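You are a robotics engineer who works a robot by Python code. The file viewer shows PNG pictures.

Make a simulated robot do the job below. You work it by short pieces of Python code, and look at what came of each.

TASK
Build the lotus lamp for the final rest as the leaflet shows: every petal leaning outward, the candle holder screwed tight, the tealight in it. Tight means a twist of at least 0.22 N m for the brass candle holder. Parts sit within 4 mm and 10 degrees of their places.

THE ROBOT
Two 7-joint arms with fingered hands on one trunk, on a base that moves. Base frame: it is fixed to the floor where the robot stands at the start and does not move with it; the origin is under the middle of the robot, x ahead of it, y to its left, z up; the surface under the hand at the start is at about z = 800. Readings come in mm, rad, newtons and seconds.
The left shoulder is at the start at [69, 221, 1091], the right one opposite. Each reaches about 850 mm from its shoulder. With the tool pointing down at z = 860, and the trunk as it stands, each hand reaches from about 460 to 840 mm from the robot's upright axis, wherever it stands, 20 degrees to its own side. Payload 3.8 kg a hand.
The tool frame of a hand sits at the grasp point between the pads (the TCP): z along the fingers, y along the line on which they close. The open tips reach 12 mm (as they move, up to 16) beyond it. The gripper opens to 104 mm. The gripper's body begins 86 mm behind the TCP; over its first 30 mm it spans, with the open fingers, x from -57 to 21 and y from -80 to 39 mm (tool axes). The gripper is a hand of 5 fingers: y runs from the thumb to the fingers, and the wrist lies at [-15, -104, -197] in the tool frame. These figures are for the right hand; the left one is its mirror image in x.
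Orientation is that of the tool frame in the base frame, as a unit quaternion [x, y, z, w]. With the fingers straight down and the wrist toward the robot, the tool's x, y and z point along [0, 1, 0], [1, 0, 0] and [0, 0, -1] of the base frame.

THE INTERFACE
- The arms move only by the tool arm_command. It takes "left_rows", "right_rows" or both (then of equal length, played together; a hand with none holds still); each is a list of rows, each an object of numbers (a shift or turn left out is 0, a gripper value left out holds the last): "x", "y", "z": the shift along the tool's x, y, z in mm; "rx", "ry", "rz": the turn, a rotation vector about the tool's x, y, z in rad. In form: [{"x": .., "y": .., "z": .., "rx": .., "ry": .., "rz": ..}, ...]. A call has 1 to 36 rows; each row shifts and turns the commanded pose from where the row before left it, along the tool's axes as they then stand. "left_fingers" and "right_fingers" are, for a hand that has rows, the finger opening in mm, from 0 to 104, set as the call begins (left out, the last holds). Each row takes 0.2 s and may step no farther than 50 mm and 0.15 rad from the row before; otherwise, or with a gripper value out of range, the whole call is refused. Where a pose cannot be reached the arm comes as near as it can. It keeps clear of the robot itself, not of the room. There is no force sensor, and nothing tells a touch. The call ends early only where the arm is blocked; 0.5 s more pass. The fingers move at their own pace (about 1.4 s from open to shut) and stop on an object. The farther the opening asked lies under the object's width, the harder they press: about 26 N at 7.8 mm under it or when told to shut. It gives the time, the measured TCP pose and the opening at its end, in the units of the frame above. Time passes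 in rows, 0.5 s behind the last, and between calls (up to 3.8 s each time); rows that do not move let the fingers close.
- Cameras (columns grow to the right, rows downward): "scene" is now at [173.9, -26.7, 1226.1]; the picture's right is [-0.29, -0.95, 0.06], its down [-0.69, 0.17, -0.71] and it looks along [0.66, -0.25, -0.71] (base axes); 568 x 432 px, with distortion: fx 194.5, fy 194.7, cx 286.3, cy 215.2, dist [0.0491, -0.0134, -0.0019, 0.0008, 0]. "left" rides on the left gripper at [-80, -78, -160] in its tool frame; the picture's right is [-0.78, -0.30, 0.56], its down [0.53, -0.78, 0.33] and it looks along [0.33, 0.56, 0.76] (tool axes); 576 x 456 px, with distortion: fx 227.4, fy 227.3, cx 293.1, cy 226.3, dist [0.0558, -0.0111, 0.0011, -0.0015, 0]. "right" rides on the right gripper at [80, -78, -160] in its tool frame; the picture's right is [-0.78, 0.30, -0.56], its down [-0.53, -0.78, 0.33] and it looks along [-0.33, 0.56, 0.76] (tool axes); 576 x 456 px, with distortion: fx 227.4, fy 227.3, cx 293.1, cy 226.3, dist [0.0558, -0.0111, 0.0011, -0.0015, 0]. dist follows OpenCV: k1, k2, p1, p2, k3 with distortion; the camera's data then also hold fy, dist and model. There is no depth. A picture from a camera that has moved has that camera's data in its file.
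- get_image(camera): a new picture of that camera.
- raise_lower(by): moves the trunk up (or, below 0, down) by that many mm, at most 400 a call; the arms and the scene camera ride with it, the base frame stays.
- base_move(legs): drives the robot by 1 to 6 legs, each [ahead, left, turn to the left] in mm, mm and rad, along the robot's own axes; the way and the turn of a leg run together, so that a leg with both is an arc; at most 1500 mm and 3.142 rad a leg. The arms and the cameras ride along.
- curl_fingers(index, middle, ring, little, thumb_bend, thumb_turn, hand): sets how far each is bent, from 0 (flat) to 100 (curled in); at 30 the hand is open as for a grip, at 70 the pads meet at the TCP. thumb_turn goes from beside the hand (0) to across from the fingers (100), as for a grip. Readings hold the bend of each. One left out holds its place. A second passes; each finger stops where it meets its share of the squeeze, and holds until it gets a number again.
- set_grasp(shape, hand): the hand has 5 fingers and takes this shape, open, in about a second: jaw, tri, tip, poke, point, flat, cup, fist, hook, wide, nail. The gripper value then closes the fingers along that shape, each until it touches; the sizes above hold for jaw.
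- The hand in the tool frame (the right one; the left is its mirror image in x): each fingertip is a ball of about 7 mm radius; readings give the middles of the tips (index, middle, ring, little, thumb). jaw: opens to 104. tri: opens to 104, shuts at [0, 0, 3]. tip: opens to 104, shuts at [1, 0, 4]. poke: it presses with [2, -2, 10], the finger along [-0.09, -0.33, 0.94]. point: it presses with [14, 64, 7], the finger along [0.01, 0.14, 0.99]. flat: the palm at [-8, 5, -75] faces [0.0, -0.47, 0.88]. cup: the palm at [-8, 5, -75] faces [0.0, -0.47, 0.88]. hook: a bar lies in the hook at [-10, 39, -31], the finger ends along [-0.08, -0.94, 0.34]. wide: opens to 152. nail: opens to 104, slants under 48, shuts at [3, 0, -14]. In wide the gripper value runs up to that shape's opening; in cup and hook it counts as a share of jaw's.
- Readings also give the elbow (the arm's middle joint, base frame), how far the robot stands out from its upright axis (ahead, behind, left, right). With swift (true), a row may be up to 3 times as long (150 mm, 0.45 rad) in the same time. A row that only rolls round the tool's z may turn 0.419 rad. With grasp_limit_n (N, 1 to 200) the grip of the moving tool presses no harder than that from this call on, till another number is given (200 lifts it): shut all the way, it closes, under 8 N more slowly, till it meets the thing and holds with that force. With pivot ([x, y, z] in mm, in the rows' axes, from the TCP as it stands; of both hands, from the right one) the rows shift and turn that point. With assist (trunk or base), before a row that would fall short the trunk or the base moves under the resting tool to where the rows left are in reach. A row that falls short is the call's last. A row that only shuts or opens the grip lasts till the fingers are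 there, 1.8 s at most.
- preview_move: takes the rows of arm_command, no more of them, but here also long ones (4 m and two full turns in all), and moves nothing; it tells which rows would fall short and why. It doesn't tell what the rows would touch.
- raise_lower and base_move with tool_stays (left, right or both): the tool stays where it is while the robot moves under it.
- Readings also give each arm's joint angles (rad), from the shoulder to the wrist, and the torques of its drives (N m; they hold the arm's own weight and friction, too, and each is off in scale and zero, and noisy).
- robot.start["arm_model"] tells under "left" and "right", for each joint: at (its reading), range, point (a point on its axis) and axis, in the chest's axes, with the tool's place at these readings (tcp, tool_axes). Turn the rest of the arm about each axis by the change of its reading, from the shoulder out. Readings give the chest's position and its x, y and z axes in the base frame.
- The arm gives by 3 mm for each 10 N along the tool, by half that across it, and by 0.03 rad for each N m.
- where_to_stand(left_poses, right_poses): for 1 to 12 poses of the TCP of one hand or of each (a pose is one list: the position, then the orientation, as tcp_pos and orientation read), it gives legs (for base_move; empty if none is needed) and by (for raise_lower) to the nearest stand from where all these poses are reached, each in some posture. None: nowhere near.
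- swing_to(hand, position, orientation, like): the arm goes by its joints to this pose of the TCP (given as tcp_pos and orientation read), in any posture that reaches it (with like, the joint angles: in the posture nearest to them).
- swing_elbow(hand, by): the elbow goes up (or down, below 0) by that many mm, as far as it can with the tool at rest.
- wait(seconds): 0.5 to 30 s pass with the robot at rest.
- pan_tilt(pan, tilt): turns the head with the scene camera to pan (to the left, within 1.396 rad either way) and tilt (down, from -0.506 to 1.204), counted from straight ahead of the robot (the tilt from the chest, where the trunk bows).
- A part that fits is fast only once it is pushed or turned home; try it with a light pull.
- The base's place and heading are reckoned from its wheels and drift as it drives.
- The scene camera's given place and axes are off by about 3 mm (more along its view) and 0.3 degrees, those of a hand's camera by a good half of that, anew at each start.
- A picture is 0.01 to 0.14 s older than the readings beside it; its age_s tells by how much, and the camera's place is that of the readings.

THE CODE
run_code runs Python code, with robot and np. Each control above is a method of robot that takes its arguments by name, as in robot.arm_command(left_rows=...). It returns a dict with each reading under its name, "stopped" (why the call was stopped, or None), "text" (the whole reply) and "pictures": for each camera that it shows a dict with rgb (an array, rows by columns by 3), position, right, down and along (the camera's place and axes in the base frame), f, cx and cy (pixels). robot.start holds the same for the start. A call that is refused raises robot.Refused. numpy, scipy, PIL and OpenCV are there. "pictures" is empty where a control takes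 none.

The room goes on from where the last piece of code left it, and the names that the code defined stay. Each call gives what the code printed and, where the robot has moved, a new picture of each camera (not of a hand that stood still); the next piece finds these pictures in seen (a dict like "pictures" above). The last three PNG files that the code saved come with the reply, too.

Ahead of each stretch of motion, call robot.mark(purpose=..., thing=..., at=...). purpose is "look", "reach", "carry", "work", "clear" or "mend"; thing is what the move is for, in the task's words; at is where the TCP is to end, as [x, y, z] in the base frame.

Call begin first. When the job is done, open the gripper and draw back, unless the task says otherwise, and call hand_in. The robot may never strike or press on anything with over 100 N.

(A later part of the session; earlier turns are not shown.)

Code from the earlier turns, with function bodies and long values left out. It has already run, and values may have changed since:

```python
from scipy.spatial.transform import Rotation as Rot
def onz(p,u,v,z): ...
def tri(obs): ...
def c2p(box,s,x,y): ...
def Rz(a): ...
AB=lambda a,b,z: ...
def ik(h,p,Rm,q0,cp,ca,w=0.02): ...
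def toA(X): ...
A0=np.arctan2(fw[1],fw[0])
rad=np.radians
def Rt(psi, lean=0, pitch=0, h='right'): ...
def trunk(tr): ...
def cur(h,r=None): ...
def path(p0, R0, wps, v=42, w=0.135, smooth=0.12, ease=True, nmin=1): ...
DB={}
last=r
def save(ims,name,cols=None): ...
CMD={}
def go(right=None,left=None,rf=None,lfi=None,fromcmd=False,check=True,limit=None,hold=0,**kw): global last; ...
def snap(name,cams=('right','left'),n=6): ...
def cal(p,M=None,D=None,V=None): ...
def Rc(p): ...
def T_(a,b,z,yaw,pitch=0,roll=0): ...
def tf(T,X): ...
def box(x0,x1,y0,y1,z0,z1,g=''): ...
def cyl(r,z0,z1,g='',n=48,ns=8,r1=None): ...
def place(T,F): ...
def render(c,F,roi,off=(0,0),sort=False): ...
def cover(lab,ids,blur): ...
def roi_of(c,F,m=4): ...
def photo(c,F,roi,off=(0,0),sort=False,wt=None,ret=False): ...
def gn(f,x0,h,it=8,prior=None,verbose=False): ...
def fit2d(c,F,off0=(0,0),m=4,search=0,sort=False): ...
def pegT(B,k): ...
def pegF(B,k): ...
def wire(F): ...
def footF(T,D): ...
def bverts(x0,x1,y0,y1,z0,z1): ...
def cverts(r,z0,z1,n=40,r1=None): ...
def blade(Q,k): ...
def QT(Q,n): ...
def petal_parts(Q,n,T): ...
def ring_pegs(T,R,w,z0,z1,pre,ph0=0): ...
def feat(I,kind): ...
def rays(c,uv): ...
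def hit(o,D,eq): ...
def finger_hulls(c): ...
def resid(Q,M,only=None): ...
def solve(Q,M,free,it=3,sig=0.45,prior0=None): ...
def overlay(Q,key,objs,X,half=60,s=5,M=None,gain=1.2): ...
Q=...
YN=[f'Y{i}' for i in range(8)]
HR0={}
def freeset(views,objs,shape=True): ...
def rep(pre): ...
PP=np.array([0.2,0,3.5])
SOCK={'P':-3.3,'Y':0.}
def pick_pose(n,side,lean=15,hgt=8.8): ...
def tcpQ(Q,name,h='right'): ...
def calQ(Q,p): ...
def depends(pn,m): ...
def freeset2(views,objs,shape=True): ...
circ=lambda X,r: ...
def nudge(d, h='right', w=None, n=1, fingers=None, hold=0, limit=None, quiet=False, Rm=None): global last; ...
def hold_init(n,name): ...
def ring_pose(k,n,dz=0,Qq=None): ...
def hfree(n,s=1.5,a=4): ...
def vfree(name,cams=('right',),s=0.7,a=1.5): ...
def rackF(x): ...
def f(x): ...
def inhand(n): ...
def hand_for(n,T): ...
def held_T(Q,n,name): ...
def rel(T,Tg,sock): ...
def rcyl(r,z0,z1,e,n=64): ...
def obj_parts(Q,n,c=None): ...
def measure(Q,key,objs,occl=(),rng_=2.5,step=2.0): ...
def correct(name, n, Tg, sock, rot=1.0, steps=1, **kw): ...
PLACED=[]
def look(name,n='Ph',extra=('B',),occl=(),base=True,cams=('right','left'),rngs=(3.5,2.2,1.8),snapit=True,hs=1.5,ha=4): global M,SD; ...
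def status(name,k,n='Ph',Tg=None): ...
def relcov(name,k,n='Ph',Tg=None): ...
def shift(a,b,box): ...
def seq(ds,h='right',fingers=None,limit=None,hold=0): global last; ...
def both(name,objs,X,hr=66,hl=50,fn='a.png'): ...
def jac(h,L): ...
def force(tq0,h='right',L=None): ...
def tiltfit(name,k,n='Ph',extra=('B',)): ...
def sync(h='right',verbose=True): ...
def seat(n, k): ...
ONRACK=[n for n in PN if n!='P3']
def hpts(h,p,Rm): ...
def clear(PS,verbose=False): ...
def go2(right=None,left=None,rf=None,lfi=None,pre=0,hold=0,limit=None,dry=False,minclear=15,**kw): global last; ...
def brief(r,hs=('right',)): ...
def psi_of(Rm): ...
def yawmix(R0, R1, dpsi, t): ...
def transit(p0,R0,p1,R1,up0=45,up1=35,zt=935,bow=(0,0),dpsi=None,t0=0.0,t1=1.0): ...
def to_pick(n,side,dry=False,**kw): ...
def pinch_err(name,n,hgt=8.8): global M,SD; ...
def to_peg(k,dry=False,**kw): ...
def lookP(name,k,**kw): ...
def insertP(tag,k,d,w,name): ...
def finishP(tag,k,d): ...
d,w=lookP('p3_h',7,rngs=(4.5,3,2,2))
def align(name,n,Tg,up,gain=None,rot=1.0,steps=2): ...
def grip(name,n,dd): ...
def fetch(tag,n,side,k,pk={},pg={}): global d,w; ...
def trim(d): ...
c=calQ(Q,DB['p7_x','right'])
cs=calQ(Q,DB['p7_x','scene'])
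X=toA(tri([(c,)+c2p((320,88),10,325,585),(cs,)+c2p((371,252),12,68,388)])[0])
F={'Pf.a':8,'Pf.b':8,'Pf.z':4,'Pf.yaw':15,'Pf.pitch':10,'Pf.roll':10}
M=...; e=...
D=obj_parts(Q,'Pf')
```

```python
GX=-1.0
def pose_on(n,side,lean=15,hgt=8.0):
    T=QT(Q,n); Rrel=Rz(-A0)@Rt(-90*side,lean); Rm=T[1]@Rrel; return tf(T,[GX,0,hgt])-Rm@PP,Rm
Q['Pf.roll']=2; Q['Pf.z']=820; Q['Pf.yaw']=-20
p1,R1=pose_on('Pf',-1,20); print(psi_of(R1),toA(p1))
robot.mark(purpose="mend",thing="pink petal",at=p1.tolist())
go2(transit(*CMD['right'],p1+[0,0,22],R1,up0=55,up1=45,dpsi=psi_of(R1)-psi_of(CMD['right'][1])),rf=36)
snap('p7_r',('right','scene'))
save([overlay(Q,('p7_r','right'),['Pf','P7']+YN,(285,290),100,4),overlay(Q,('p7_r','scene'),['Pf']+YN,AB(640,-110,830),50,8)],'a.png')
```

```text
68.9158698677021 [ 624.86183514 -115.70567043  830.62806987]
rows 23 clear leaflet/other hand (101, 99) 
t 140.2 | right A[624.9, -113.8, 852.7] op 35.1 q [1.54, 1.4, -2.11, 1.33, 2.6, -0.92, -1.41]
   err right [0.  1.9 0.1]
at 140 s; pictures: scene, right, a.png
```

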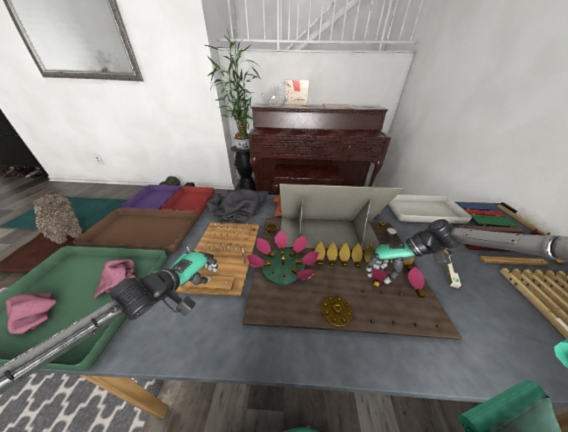

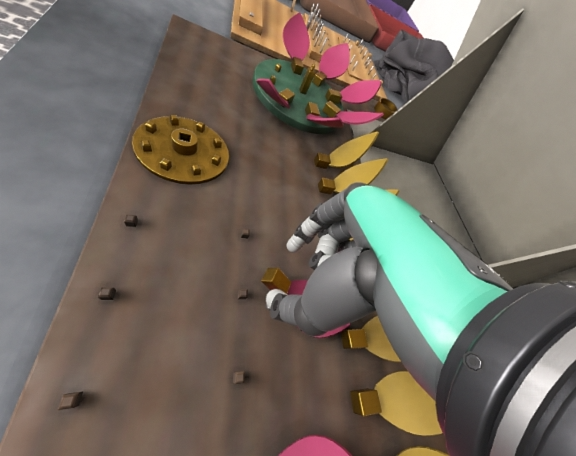

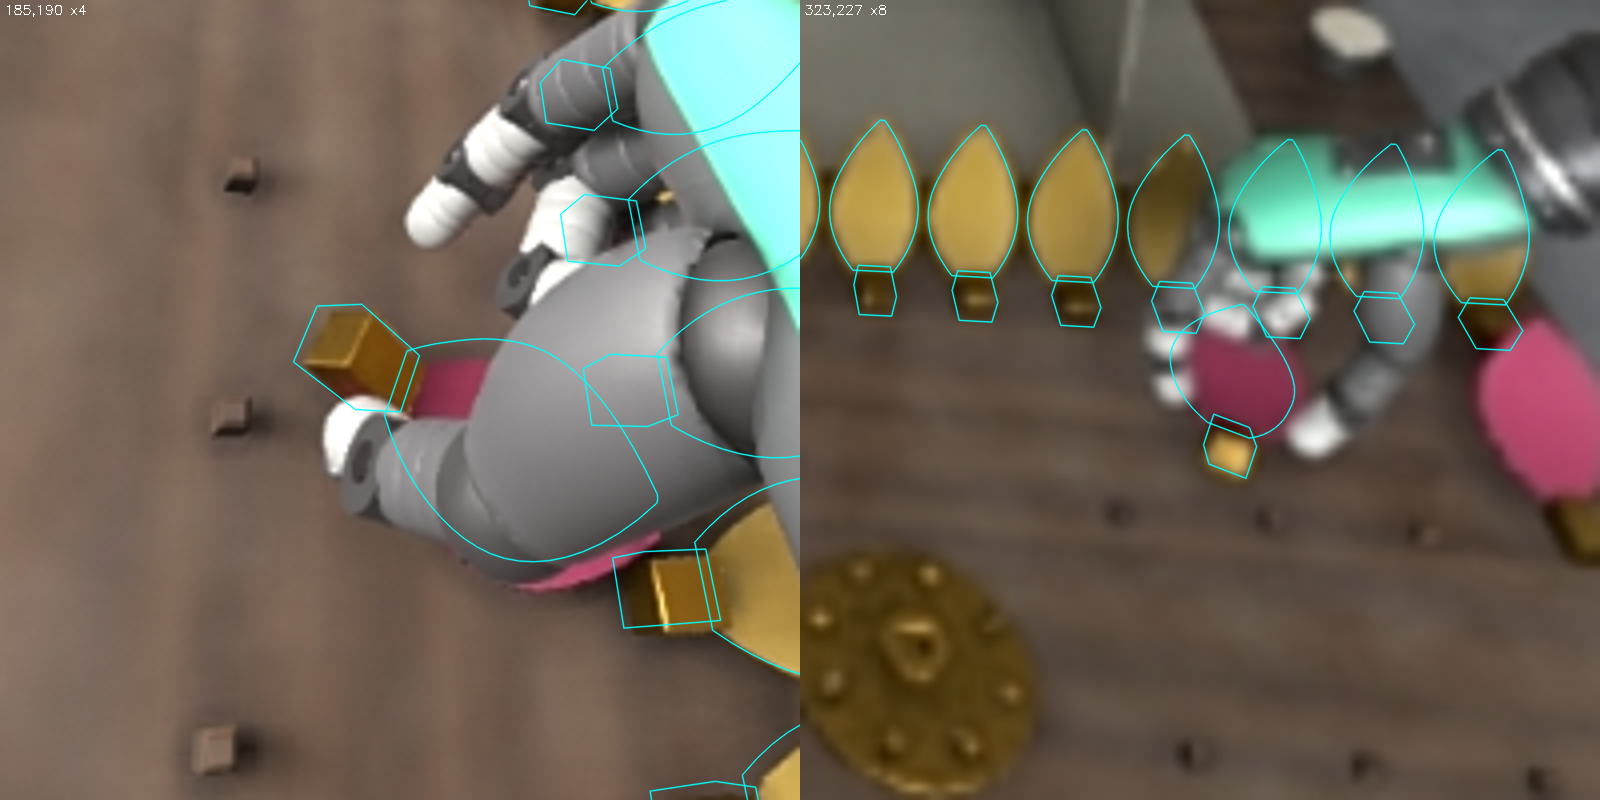

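```python
stat=YN+['P7','D','B']
F={**vfree('p7_r',('right',),1,2),**vfree('p7_x',('right',),1,2)}
for rg in (4,2.5,2):
    M=measure(Q,('p7_r','right'),stat,PLACED,rng_=rg,step=2.5)+measure(Q,('p7_x','right'),stat,PLACED+['Pf'],rng_=rg,step=2.5); e,SD=solve(Q,M,F)
print(e,[round(Q[k],1) for k in F])
Q.update({'Pf.yaw':-27,'Pf.roll':0,'Pf.b':-115.5,'Pf.a':622})
F={'Pf.a':8,'Pf.b':8,'Pf.z':4,'Pf.yaw':15,'Pf.pitch':10,'Pf.roll':1.5}
for rg in (5,4,3,2,2):
    M=measure(Q,('p7_r','right'),['Pf'],rng_=rg,step=1.5)+measure(Q,('p7_x','right'),['Pf'],rng_=rg,step=1.5)+measure(Q,('p7_x','scene'),['Pf'],rng_=2,step=3); e,SD=solve(Q,M,F,prior0={'Pf.roll':0})
print(e); rep('Pf')
D=obj_parts(Q,'Pf'); print({k:(toA(v[0]).min(0).round(1),toA(v[0]).max(0).round(1)) for k,v in D.items()})
save([overlay(Q,('p7_r','right'),['Pf']+YN,(300,300),66,6,M),overlay(Q,('p7_x','right'),['Pf'],AB(650,-120,825),33,12,M)],'a.png')
```

```text
0.3406777515165143 [-2.0, -1.5, 1.1, 0.9, -0.8, 1.3, -0.7, -0.3, 0.3, -0.6, 2.0, 3.2]
0.3138705244661282
{'Pf.a': (620.38, 0.33), 'Pf.b': (-113.38, 0.29), 'Pf.z': (819.32, 0.49), 'Pf.yaw': (-26.1, 0.76), 'Pf.pitch': (32.24, 0.84), 'Pf.roll': (1.43, 1.09)}
{'Pff': (array([ 608.2, -127.7,  812.9]), array([ 639.1, -102.7,  837.6])), 'Pfb': (array([ 630.1, -162. ,  815.5]), array([ 697.6, -109.7,  826.7]))}
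at 140 s; pictures: a.png
```

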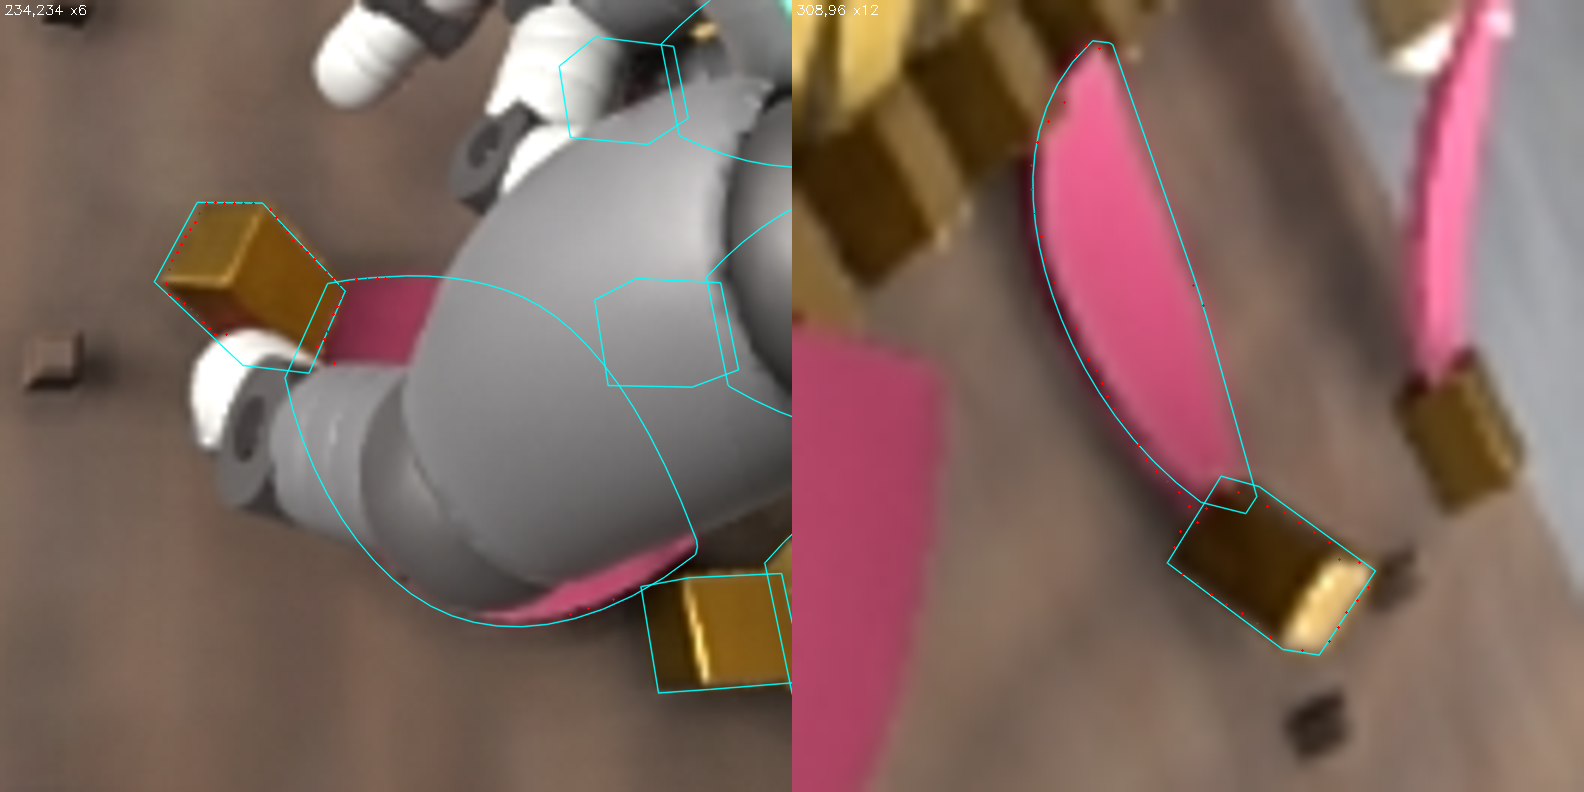

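```python
def pinch_err2(name,n,others,hgt,occl=()):
    global M,SD
    snap(name,('right',)); F=vfree(name,('right',),1.5,3.0); F.update({n+'.a':.5,n+'.b':.5,n+'.yaw':.7})
    for rg in (4,2.5,2):
        M=measure(Q,(name,'right'),[n]+others,occl,rng_=rg,step=2.5); e,SD=solve(Q,M,F)
    t,Rm=tcpQ(Q,name); T=QT(Q,n); d=T[1].T@(t+Rm@PP-T[0])-[GX,0,hgt]
    print(name,'fit %.2f'%e,'pinch off by',d.round(2)); return T[1]@d
def close_lift(name,n,hn='Ph',limit=18,lift=20):
    T=QT(Q,n); t,Rm=tcpQ(Q,name); d=Rm.T@(T[0]-t); HR0[hn]=Rm.T@T[1]
    nudge([0,0,0],fingers=0,limit=limit); print('   tips',last['right_fingertips'][0],last['right_fingertips'][4])
    Q.update({hn+'.hx':d[0],hn+'.hy':d[1]*0.5,hn+'.hz':d[2]+0.3,hn+'.rx':1.,hn+'.ry':0.,hn+'.rz':0.})
    nudge([0,0,lift],n=2); print('   tips',last['right_fingertips'][0],last['right_fingertips'][4])
    snap(name+'u',('right',)); Q0=dict(Q); global M,SD
    for rg in (4,2.5,2):
        M=measure(Q,(name+'u','right'),[hn],rng_=rg,step=1.5); e,SD=solve(Q,M,hfree(hn),prior0={k:Q0[k] for k in hfree(hn)})
    print('   in hand',[round(Q[k],2) for k in hfree(hn)],'fit %.2f'%e,sum(len(m['w']) for m in M))
    save([overlay(Q,(name+'u','right'),[hn],(285,270),66,6,M)],'c.png')
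GX=-0.5
p1,R1=pose_on('Pf',-1,20,7.2); t,Rm=tcpQ(Q,'p7_r')
nudge(trim(p1-t),w=Rot.from_matrix(R1@Rm.T).as_rotvec(),n=3)
dd=pinch_err2('p7_rb','Pf',YN+['D'],7.2)
if np.abs(QT(Q,'Pf')[1].T@dd).max()>2: nudge(-trim(dd)); dd=pinch_err2('p7_rb','Pf',YN+['D'],7.2)
close_lift('p7_rb','Pf')
```

```text
t 141.1 | right A[625.9, -116.6, 829.0] op 35.1 q [1.48, 1.4, -2.11, 1.34, 2.65, -0.8, -1.41]
p7_rb fit 0.29 pinch off by [ 0.58 -0.2  -0.49]
t 142.8 | right A[625.7, -116.9, 829.1] op 9.3 q [1.48, 1.4, -2.11, 1.34, 2.65, -0.8, -1.41]
   tips [1.0, 9.1, 4.4] [0.0, -12.8, 2.6]
t 143.6 | right A[624.7, -119.2, 849.8] op 9.2 q [1.53, 1.44, -2.09, 1.38, 2.57, -0.83, -1.34]
   tips [0.6, 10.9, 4.0] [0.0, -12.8, 2.6]
   in hand [2.17, -1.06, 10.92, 1.23, 3.58, -2.94] fit 0.15 30
at 144 s; pictures: scene, right, c.png
```

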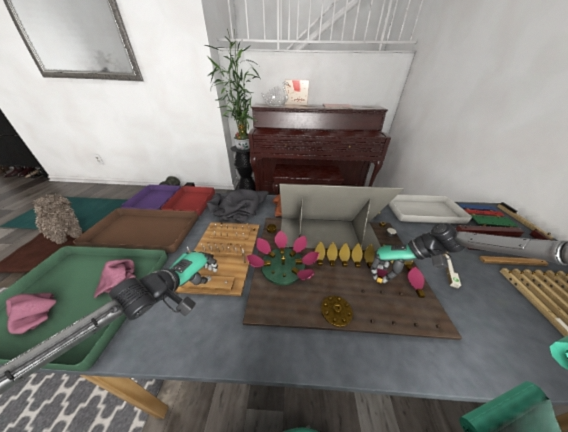

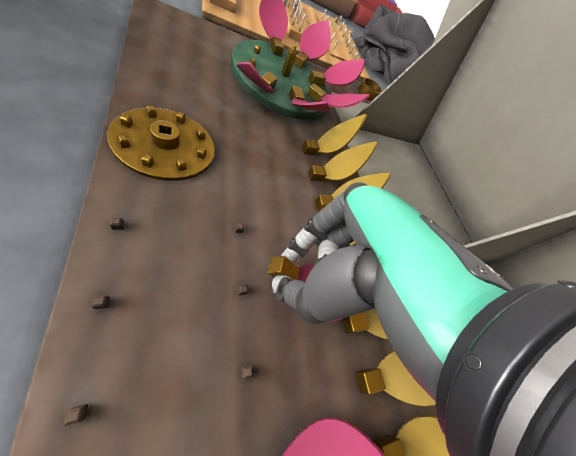

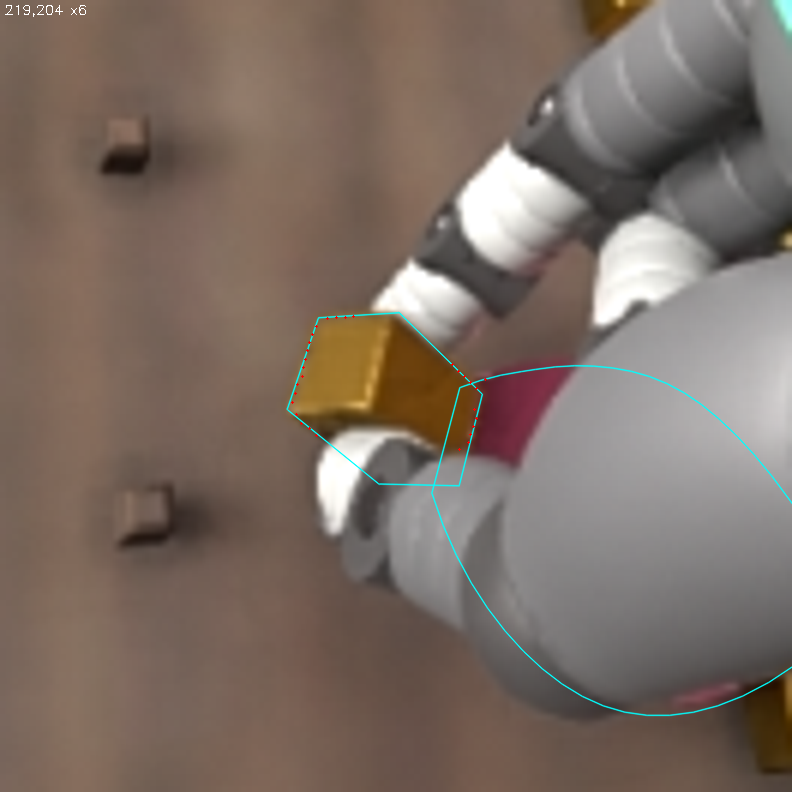

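```python
Q['Ph.ry']*=0.5; Q['Ph.rz']*=0.5
def to_peg(k,dry=False,**kw):
    p1,R1=hand_for('Ph',ring_pose(k,'Ph',17))
    if not dry: robot.mark(purpose="carry",thing="pink petal",at=(p1-[0,0,17]).tolist())
    go2(transit(*CMD['right'],p1,R1,up0=50,up1=45,zt=945,**kw),dry=dry)
    if not dry and last['right_opening']<4: raise RuntimeError('petal lost')
to_peg(4)
d,w=lookP('p7b_h',4,rngs=(5,3,2,2),hs=2,ha=5)
both('p7b_h',['Ph','B'],ring_pose(4,'Ph',15)[0],80,66,'b.png')
```

```text
rows 23 clear leaflet/other hand (78, 109) 
t 148.8 | right A[621.1, 192.2, 856.8] op 0.0 q [1.37, -0.02, -1.94, 0.48, 1.51, -1.89, 2.2]
   err right [ 1.5 -1.6  0.1]
Traceback (most recent call last):
  File "code81", line 8, in <module>
    to_peg(4)
    ~~~~~~^^^
  File "code81", line 7, in to_peg
    if not dry and last['right_opening']<4: raise RuntimeError('petal lost')
                                            ^^^^^^^^^^^^^^^^^^^^^^^^^^^^^^^^
RuntimeError: petal lost
at 149 s; pictures: scene, right
```

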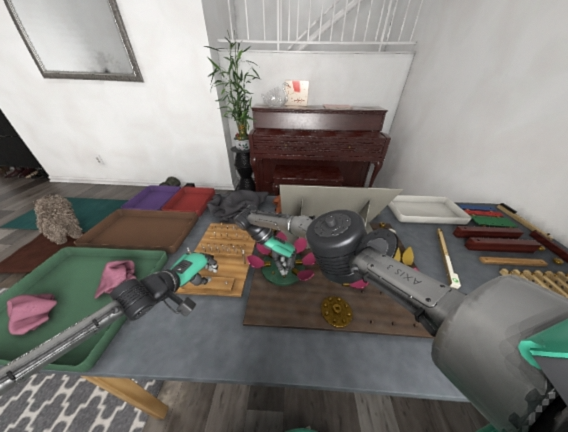

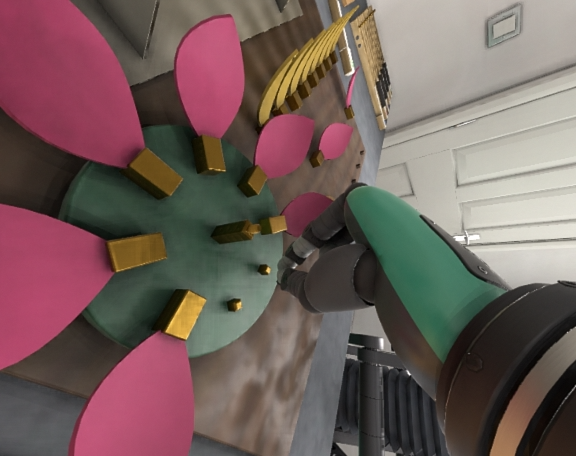

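```python
snap('p7_y',('right','scene','left'))
print(last['right_fingertips'],last['right_bend'])
c=calQ(Q,DB['p7_y','right']); cs=calQ(Q,DB['p7_y','scene'])
save([overlay(Q,('p7_y','right'),['P7']+YN,(325,120),66,6),overlay(Q,('p7_y','scene'),['D']+YN,(350,282),33,12)],'a.png')
L=DB['p7_rbu','right']['last']; p0,R0=cur('right',L); p1,R1=CMD['right']
W=transit(p0,R0,p1,R1,up0=50,up1=45,zt=945); ps=path(p0,R0,W); q=np.array(L['right_joint angles']); cp=np.array(last['chest position']);ca=np.array(last['chest axes'])
for p,Rm in ps:
    q,e=ik('right',p,Rm,q,cp,ca); print(toA(p).round(),round(psi_of(Rm)),q.round(2))
```

```text
[[1.5, 2.5, 3.0], [-7.7, -2.3, -59.5], [-25.3, -4.9, -66.4], [-36.7, -5.7, -70.1], [-1.2, -4.8, 2.7]] [71.0, 100.0, 100.0, 100.0, 71.0, 100.0]
[ 625. -119.  871.] 63 [ 1.57  1.48 -2.07  1.43  2.5  -0.86 -1.27]
[ 625. -114.  904.] 61 [ 1.63  1.56 -2.02  1.53  2.36 -0.87 -1.1 ]
[624. -98. 920.] 53 [ 1.64  1.64 -1.97  1.69  2.17 -0.76 -0.83]
[624. -82. 936.] 46 [ 1.64  1.69 -1.92  1.83  1.94 -0.68 -0.51]
[624. -66. 945.] 38 [ 1.63  1.72 -1.89  1.95  1.66 -0.63 -0.14]
[624. -50. 945.] 31 [ 1.63  1.7  -1.89  2.04  1.34 -0.63  0.27]
[623. -34. 945.] 23 [ 1.63  1.67 -1.91  2.12  1.04 -0.69  0.65]
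[623. -18. 945.] 16 [ 1.63  1.6  -1.92  2.17  0.83 -0.82  0.97]
[623.  -2. 945.] 8 [ 1.63  1.51 -1.91  2.2   0.72 -0.98  1.21]
[623.  15. 945.] 1 [ 1.62  1.4  -1.91  2.2   0.68 -1.15  1.41]
[622.  31. 945.] -7 [ 1.61  1.27 -1.89  2.17  0.68 -1.32  1.57]
[622.  47. 945.] -14 [ 1.61  1.14 -1.88  2.12  0.73 -1.47  1.71]
[622.  63. 945.] -22 [ 1.59  1.02 -1.85  2.04  0.8  -1.6   1.83]
[622.  79. 945.] -29 [ 1.58  0.9  -1.82  1.95  0.88 -1.71  1.93]
[621.  95. 945.] -37 [ 1.56  0.78 -1.8   1.83  0.95 -1.8   2.02]
[621. 111. 945.] -44 [ 1.54  0.68 -1.76  1.7   1.03 -1.88  2.09]
[621. 127. 945.] -52 [ 1.52  0.58 -1.73  1.56  1.1  -1.95  2.16]
[620. 143. 944.] -59 [ 1.5   0.48 -1.71  1.41  1.17 -2.01  2.21]
[620. 160. 933.] -67 [ 1.5   0.37 -1.74  1.23  1.27 -2.01  2.27]
[620. 176. 918.] -74 [ 1.47  0.25 -1.76  1.01  1.35 -2.01  2.3 ]
[620. 190. 901.] -82 [ 1.43  0.12 -1.77  0.74  1.4  -2.01  2.29]
[620. 194. 869.] -83 [ 1.36  0.02 -1.79  0.56  1.38 -1.95  2.23]
[620. 194. 857.] -83 [ 1.34 -0.02 -1.8   0.48  1.37 -1.92  2.2 ]
at 149 s; pictures: a.png
```

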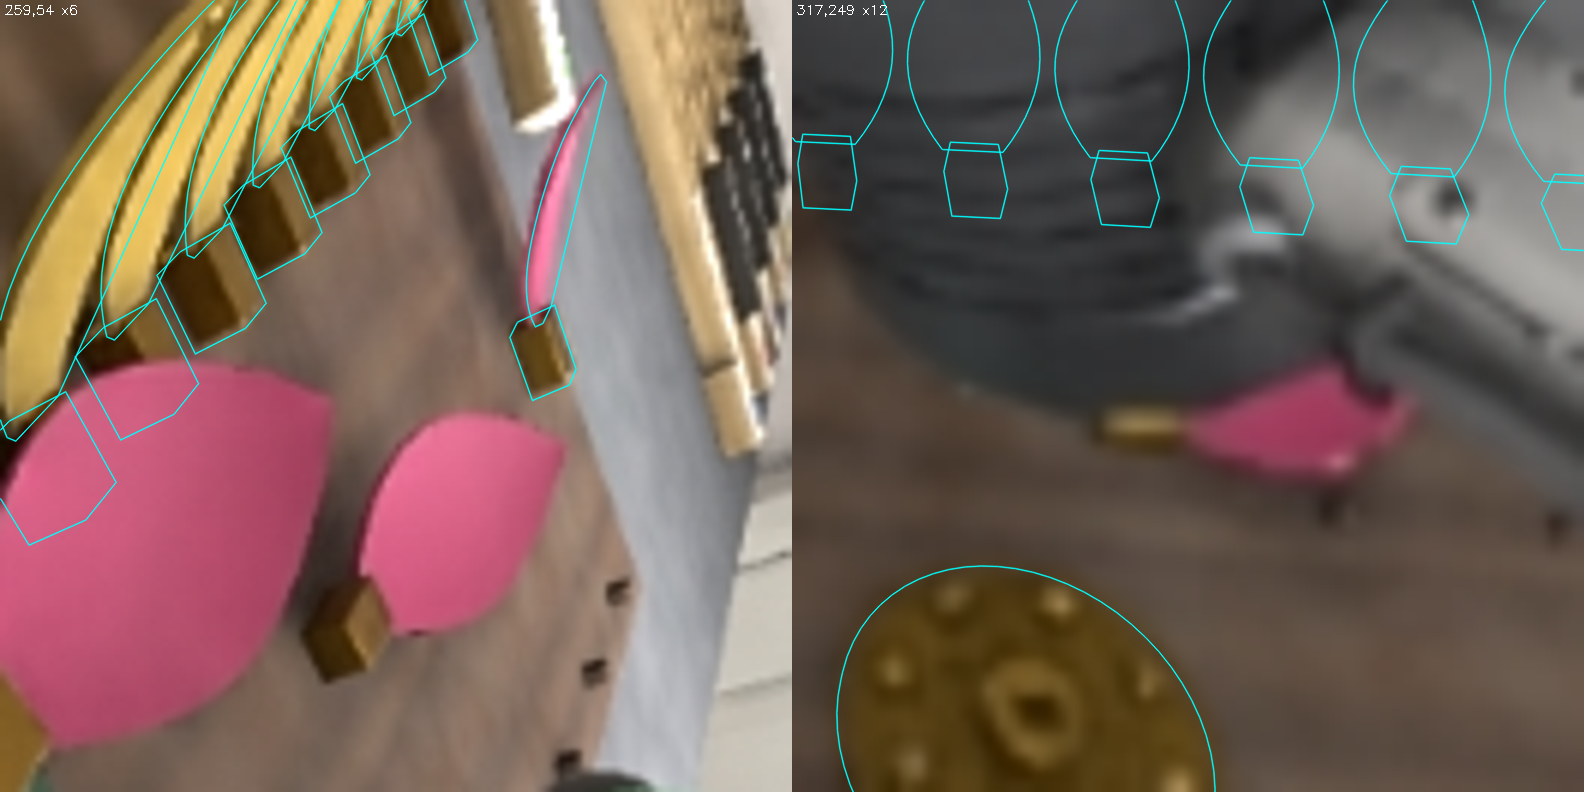

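```python
F=vfree('p7_y',('right',),1,2)
for rg in (4,2.5,2):
    M=measure(Q,('p7_y','right'),stat,PLACED,rng_=rg,step=2.5); e,SD=solve(Q,M,F)
c=calQ(Q,DB['p7_y','right'])
X=toA(onz(c,*c2p((259,54),6,350,628),821)); print(X,toA(onz(c,*c2p((259,54),6,565,445),866)))
Q.update({'Pf.a':X[0],'Pf.b':X[1],'Pf.z':Q['zb'],'Pf.yaw':-95,'Pf.pitch':0,'Pf.roll':0})
F={'Pf.a':8,'Pf.b':8,'Pf.yaw':15,'Pf.pitch':3}
for rg in (6,5,4,3,2,2):
    M=measure(Q,('p7_y','right'),['Pf'],rng_=rg,step=1.5)+measure(Q,('p7_y','scene'),['Pf'],rng_=2,step=4); e,SD=solve(Q,M,F,prior0={'Pf.pitch':0})
print(e); rep('Pf')
save([overlay(Q,('p7_y','right'),['Pf'],(332,145),33,12,M),overlay(Q,('p7_y','scene'),['Pf'],(355,282),25,16)],'a.png')
```

```text
[618.82503991 -13.09458393 821.        ] [621.07407086 -75.92797338 866.        ]
0.1585720561828848
{'Pf.a': (618.81, 0.43), 'Pf.b': (-14.15, 0.69), 'Pf.yaw': (-89.96, 0.54), 'Pf.pitch': (0.5, 0.45)}
at 149 s; pictures: a.png
```

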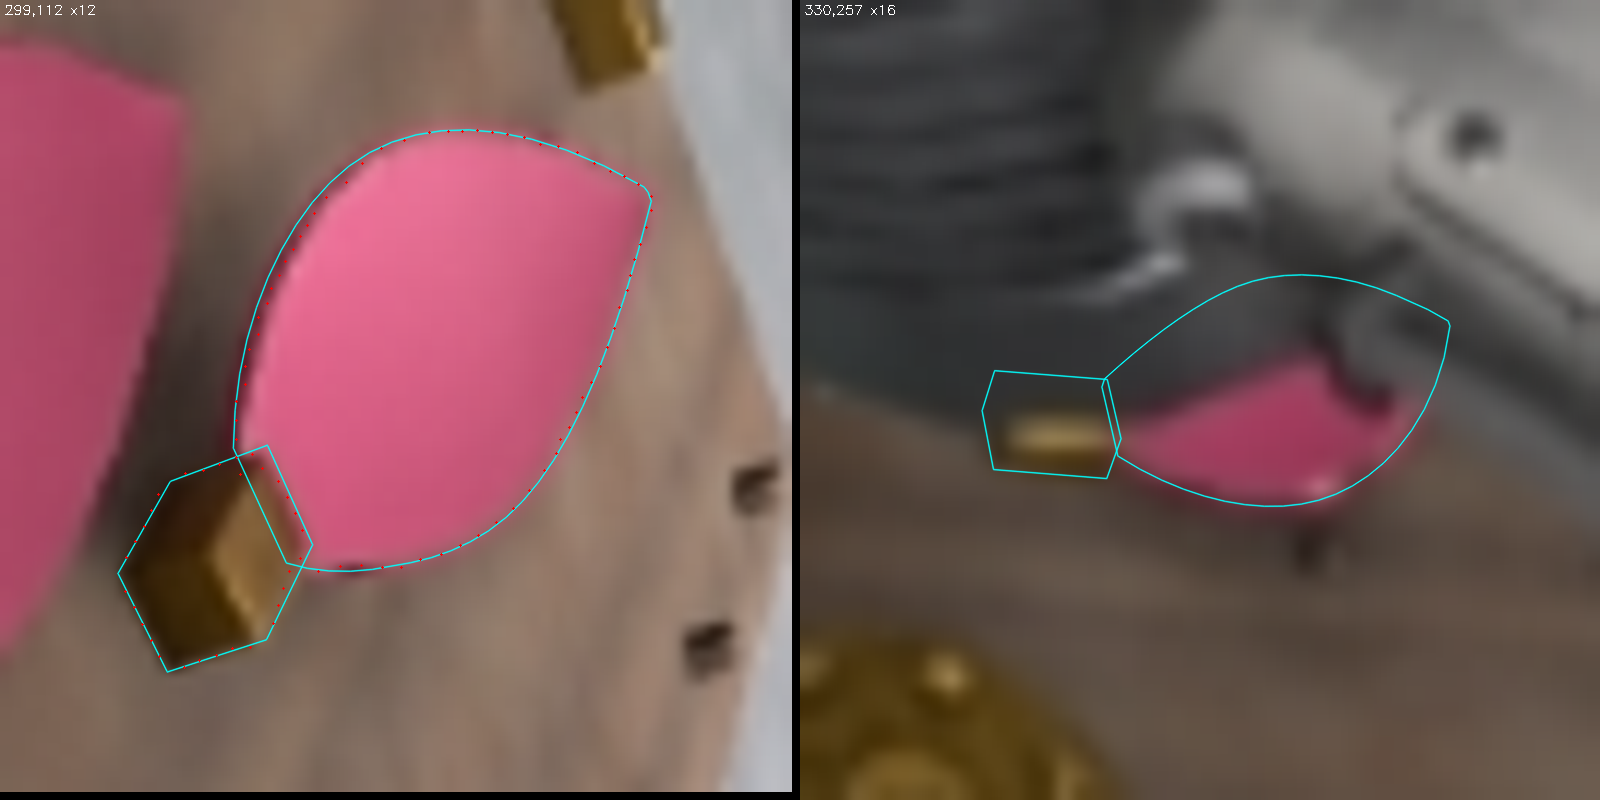

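```python
def close_lift(name,n,hn='Ph',op=8.5,limit=200,lift=20):
    global M,SD
    T=QT(Q,n); t,Rm=tcpQ(Q,name); d=Rm.T@(T[0]-t); HR0[hn]=Rm.T@T[1]
    nudge([0,0,0],fingers=op,limit=limit); print('   tips',last['right_fingertips'][0],last['right_fingertips'][4])
    Q.update({hn+'.hx':d[0],hn+'.hy':d[1]*0.5,hn+'.hz':d[2]+0.3,hn+'.rx':1.,hn+'.ry':0.,hn+'.rz':0.})
    nudge([0,0,lift],n=2); print('   tips',last['right_fingertips'],last['right_bend'])
    snap(name+'u',('right',))
    save([overlay(Q,(name+'u','right'),[hn],(285,270),66,6)],'c.png')
GX=-1.0
p1,R1=pose_on('Pf',-1,15,8.2)
robot.mark(purpose="mend",thing="pink petal",at=p1.tolist())
go2(transit(*CMD['right'],p1+[0,0,8],R1,up0=50,up1=55,zt=925),rf=32)
dd=pinch_err2('p7_ya','Pf',YN+['D'],8.2)
nudge(-trim(dd),n=2); dd=pinch_err2('p7_yb','Pf',YN+['D'],8.2)
if np.abs(QT(Q,'Pf')[1].T@dd).max()>2: nudge(-trim(dd)); dd=pinch_err2('p7_yb','Pf',YN+['D'],8.2)
close_lift('p7_yb','Pf')
```

```text
rows 15 clear leaflet/other hand (76, 121) 
t 152.2 | right A[620.1, -11.3, 835.0] op 33.5 q [1.53, 1.16, -2.13, 1.99, 0.48, -1.18, 1.58]
   err right [1.3 1.2 2.2]
p7_ya fit 0.33 pinch off by [-1.77  1.8   7.86]
t 152.9 | right A[618.7, -13.3, 824.3] op 33.4 q [1.51, 1.16, -2.13, 1.98, 0.46, -1.17, 1.6]
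p7_yb fit 0.31 pinch off by [ 0.68  0.15 -0.88]
t 154.0 | right A[618.2, -13.8, 825.5] op 13.8 q [1.51, 1.16, -2.14, 1.98, 0.46, -1.17, 1.6]
   tips [0.7, 11.7, 2.2] [0.5, -12.8, 0.8]
t 154.9 | right A[618.2, -14.0, 845.1] op 13.4 q [1.54, 1.2, -2.11, 2.03, 0.49, -1.2, 1.55]
   tips [[1.0, 12.4, 4.3], [-8.8, -2.1, -58.1], [-24.8, -6.0, -65.0], [-35.7, -5.9, -69.9], [0.5, -12.8, 0.8]] [66.0, 100.0, 100.0, 100.0, 64.0, 100.0]
at 155 s; pictures: scene, right, c.png
```

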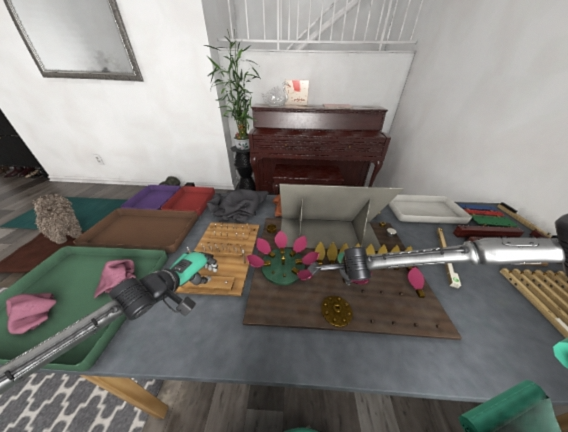

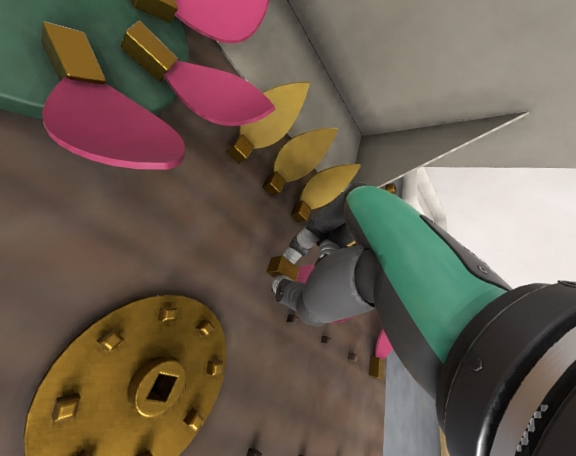

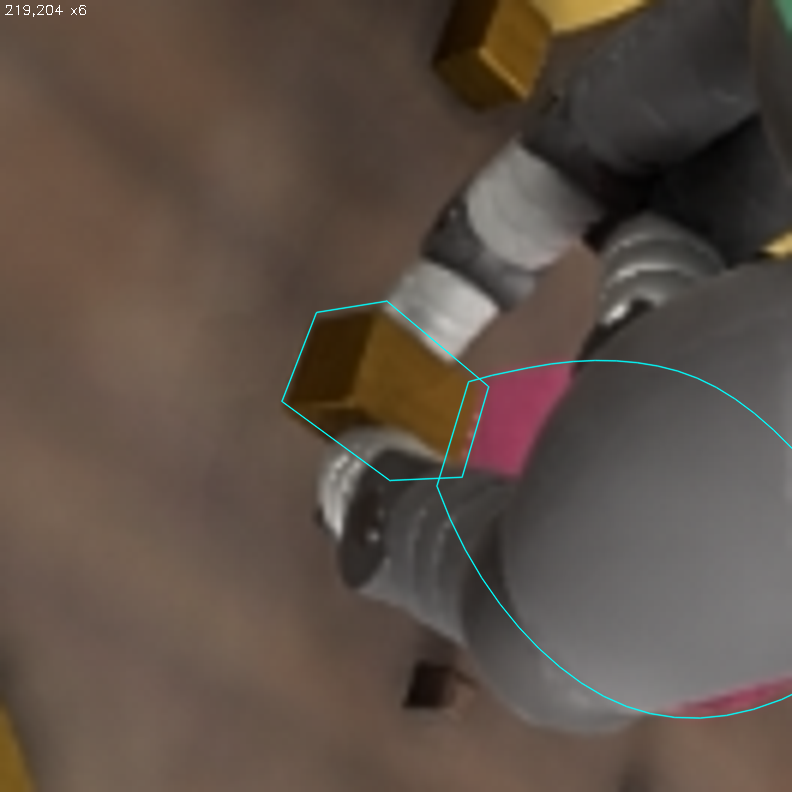

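```python
def to_peg(k,dry=False,zt=918,**kw):
    p1,R1=hand_for('Ph',ring_pose(k,'Ph',17))
    if not dry: robot.mark(purpose="carry",thing="pink petal",at=(p1-[0,0,17]).tolist())
    go2(transit(*CMD['right'],p1,R1,up0=50,up1=45,zt=zt,**kw),dry=dry,v=32,w=0.1)
    if not dry and last['right_opening']<9.5: raise RuntimeError('petal lost')
to_peg(4); print(last['right_fingertips'])
d,w=lookP('p7c_h',4,rngs=(5,3,2,2),hs=2,ha=5)
both('p7c_h',['Ph','B'],ring_pose(4,'Ph',15)[0],80,66,'b.png')
```

```text
rows 19 clear leaflet/other hand (83, 108) 
t 159.2 | right A[617.0, 197.1, 857.2] op 12.7 q [1.44, 0.11, -1.95, 0.81, 1.51, -1.83, 2.43]
   err right [-1.6  2.5  0.4]
[[1.0, 12.4, 4.3], [-8.5, -2.8, -59.1], [-25.0, -4.0, -65.3], [-37.7, -6.1, -70.1], [-0.2, -14.3, 1.6]]
p7c_h fit 0.24 px base [674.06, 202.94, 8.49] inhand [3.3, -1.63, 9.82, 2.28, 5.13, -0.56]
   socket-peg (rad,tan,up) [-0.07 -4.05 16.56] deg [-1.44  4.81  0.31] tcp [616.71 196.91 855.33] cmd [618.64 194.52 856.8 ]
at 159 s; pictures: scene, right, b.png
```

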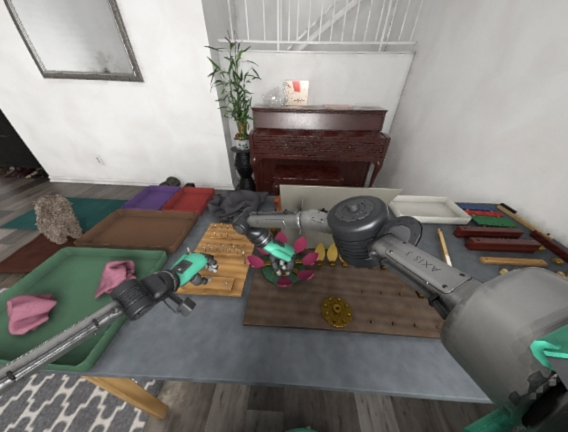

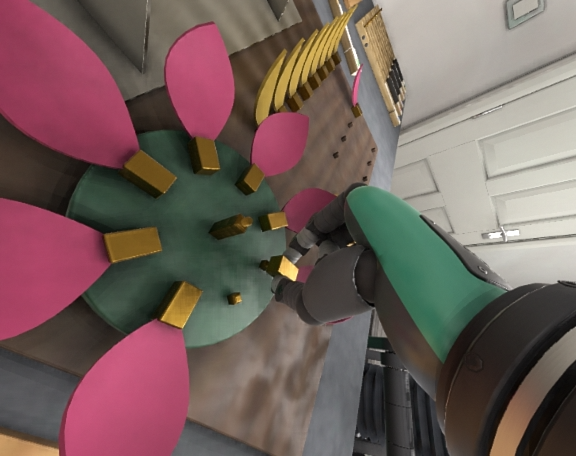

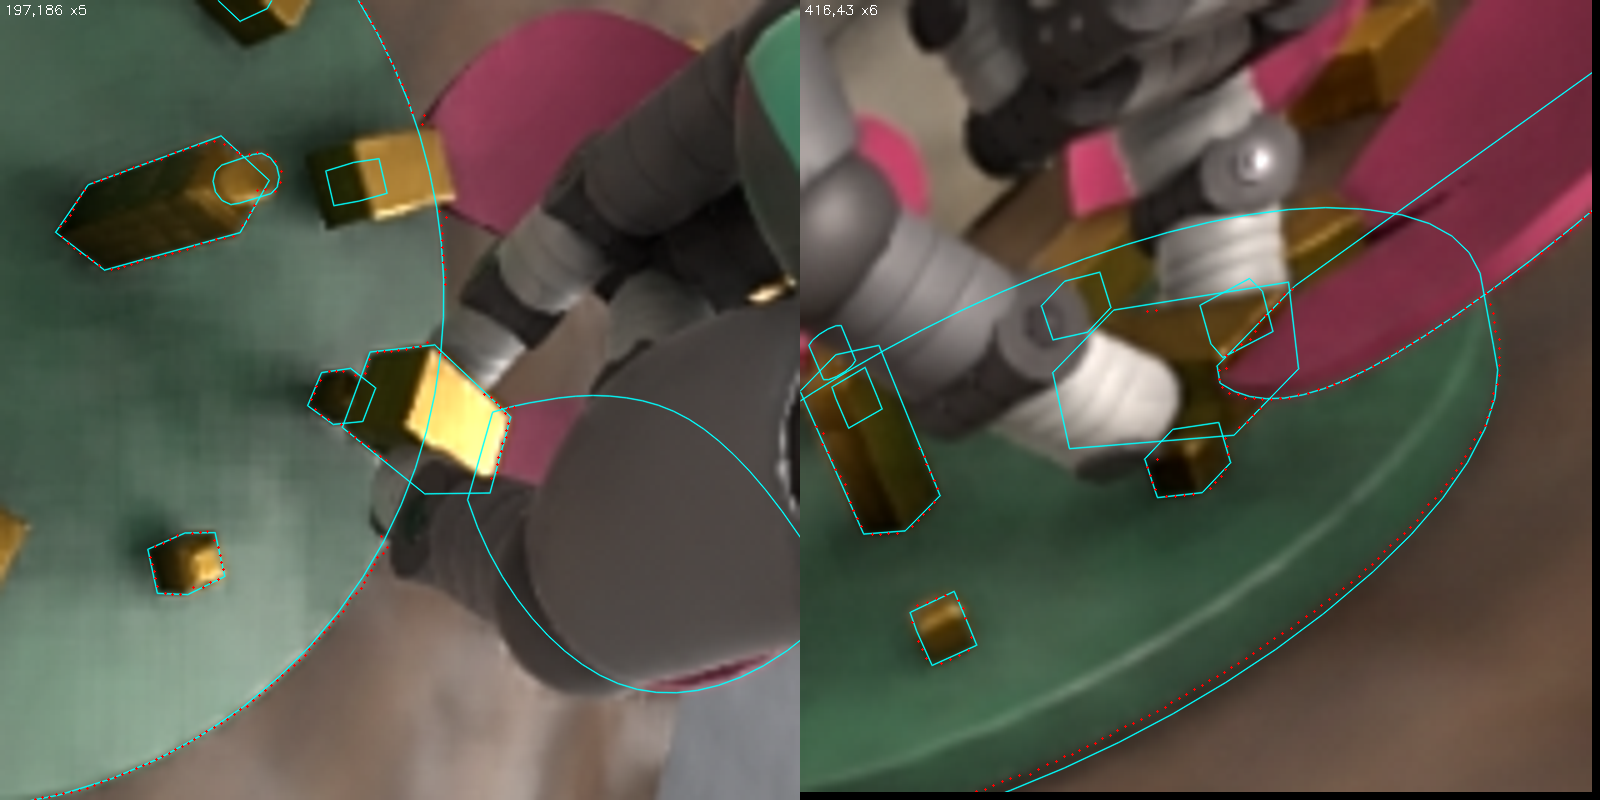

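```python
insertP('p7c',4,d,w,'p7c_h')
```

```text
p7c_h2 fit 0.23 px base [673.78, 202.9, 8.43] inhand [3.21, -1.8, 10.39, 2.2, 6.3, -0.39]
   socket-peg (rad,tan,up) [0.3  0.09 9.98] deg [0.04 1.32 0.26] tcp [617.74 193.03 849.55] cmd [619.88 191.6  850.43]
t 161.2 | right A[620.1, 192.5, 844.4] op 12.3 q [1.37, -0.01, -1.96, 0.53, 1.51, -1.86, 2.25]
p7c_i fit 0.24 px base [674.21, 202.9, 8.56] inhand [2.65, -2.42, 10.61, 3.93, 5.5, -1.77]
   socket-peg (rad,tan,up) [-0.34  0.04  3.53] deg [-2.02  0.64  0.99] tcp [619.48 192.47 843.19] cmd [620.05 191.68 844.45]
t 162.7 | right A[618.7, 192.8, 840.8] op 11.8 q [1.35, -0.03, -1.96, 0.48, 1.5, -1.85, 2.23]
p7c_s fit 0.20 px base [673.74, 202.83, 8.49] inhand [2.65, -1.83, 9.96, 2.92, 6.09, -2.76]
   socket-peg (rad,tan,up) [-0.44 -0.05  0.07] deg [-1.37  1.23  2.09] tcp [618.8  193.02 839.05] cmd [620.05 191.68 839.92]
at 163 s; pictures: scene, right, a.png
```

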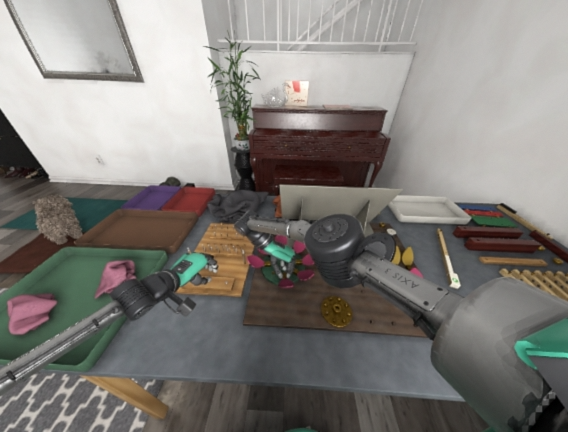

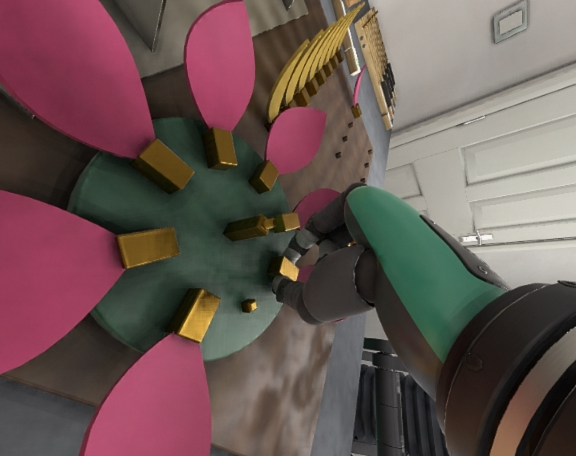

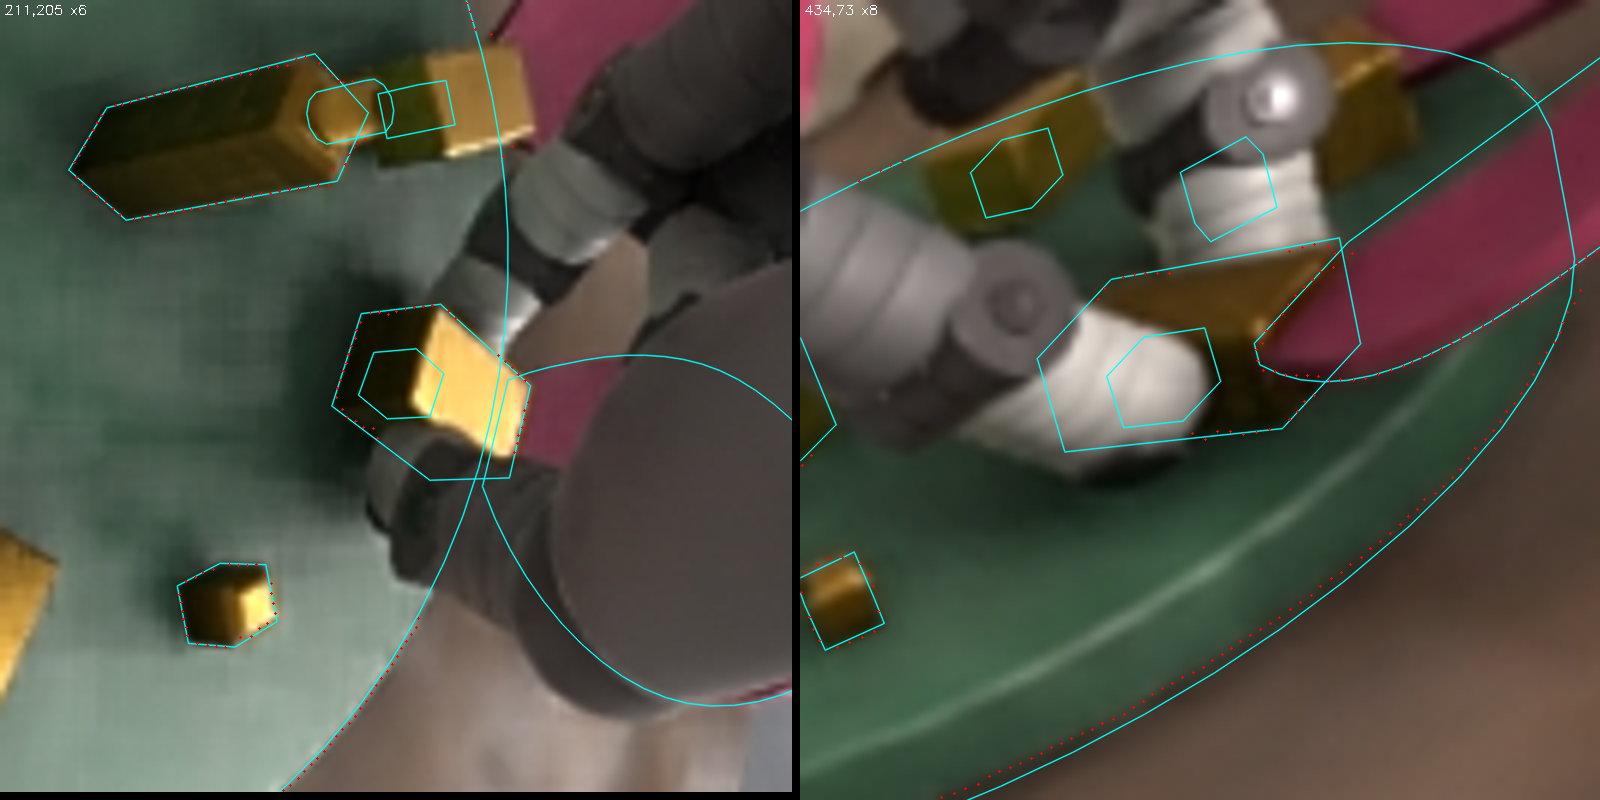

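```python
def seat2(n,k):
    for a in('dx','dy','dz','rx','ry','rz'): Q.setdefault(n+'.'+a,0.)
    def T(Qq,k=k,n=n):
        p,Rm=ring_pose(k,n,-0.2,Qq); s=np.array([SOCK['P'],0,0]); Wm=Rot.from_rotvec(rad([Qq[n+'.rx'],Qq[n+'.ry'],Qq[n+'.rz']])).as_matrix()
        return p+Rm@(s-Wm@s+[Qq[n+'.dx'],Qq[n+'.dy'],Qq[n+'.dz']]),Rm@Wm
    Q[n+'.T']=T
for n in PLACED: seat2(n,int(n[2]))
def seat(n,k): seat2(n,k); PLACED.append(n)
def sfree(ns): return {n+'.'+a:s for n in ns for a,s in dict(dx=.6,dy=.6,dz=.4,rx=2,ry=2,rz=3).items()}
GX=-1.5
p1,R1=pose_on('P7',1,15,8.3)
robot.mark(purpose="reach",thing="pink petal",at=p1.tolist())
go2(transit(*CMD['right'],p1+[0,0,7],R1,up0=50,up1=55,zt=935),rf=31,pre=1)
dd=pinch_err2('p8_a','P7',YN,8.3)
nudge(-trim(dd),n=2); dd=pinch_err2('p8_b','P7',YN,8.3)
if np.abs(QT(Q,'P7')[1].T@dd).max()>2.2: nudge(-trim(dd)); dd=pinch_err2('p8_b','P7',YN,8.3)
close_lift('p8_b','P7'); ONRACK.remove('P7')
```

```text
rows 16 clear leaflet/other hand (46, 110) 
t 167.2 | right A[599.6, -245.4, 829.3] op 33.4 q [1.56, 1.27, -2.16, 1.48, 1.2, -1.5, 2.18]
   err right [-1.  -0.  -2.5]
p8_a fit 0.36 pinch off by [-1.88  1.66  3.5 ]
t 167.8 | right A[602.4, -244.8, 826.9] op 33.4 q [1.55, 1.26, -2.16, 1.46, 1.2, -1.49, 2.17]
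p8_b fit 0.39 pinch off by [0.35 0.51 1.73]
t 169.3 | right A[601.6, -244.6, 828.4] op 13.3 q [1.55, 1.26, -2.16, 1.46, 1.2, -1.49, 2.18]
   tips [2.0, 11.4, 3.5] [-0.6, -11.0, 2.1]
t 170.4 | right A[602.4, -246.3, 849.1] op 8.4 q [1.59, 1.31, -2.13, 1.5, 1.18, -1.54, 2.15]
   tips [[1.6, 9.6, 3.5], [-8.7, -3.6, -48.2], [-24.3, -7.4, -55.7], [-35.4, -8.7, -63.2], [0.0, -11.7, 3.3]] [67.0, 94.0, 96.0, 97.0, 67.0, 100.0]
at 170 s; pictures: scene, right, c.png
```

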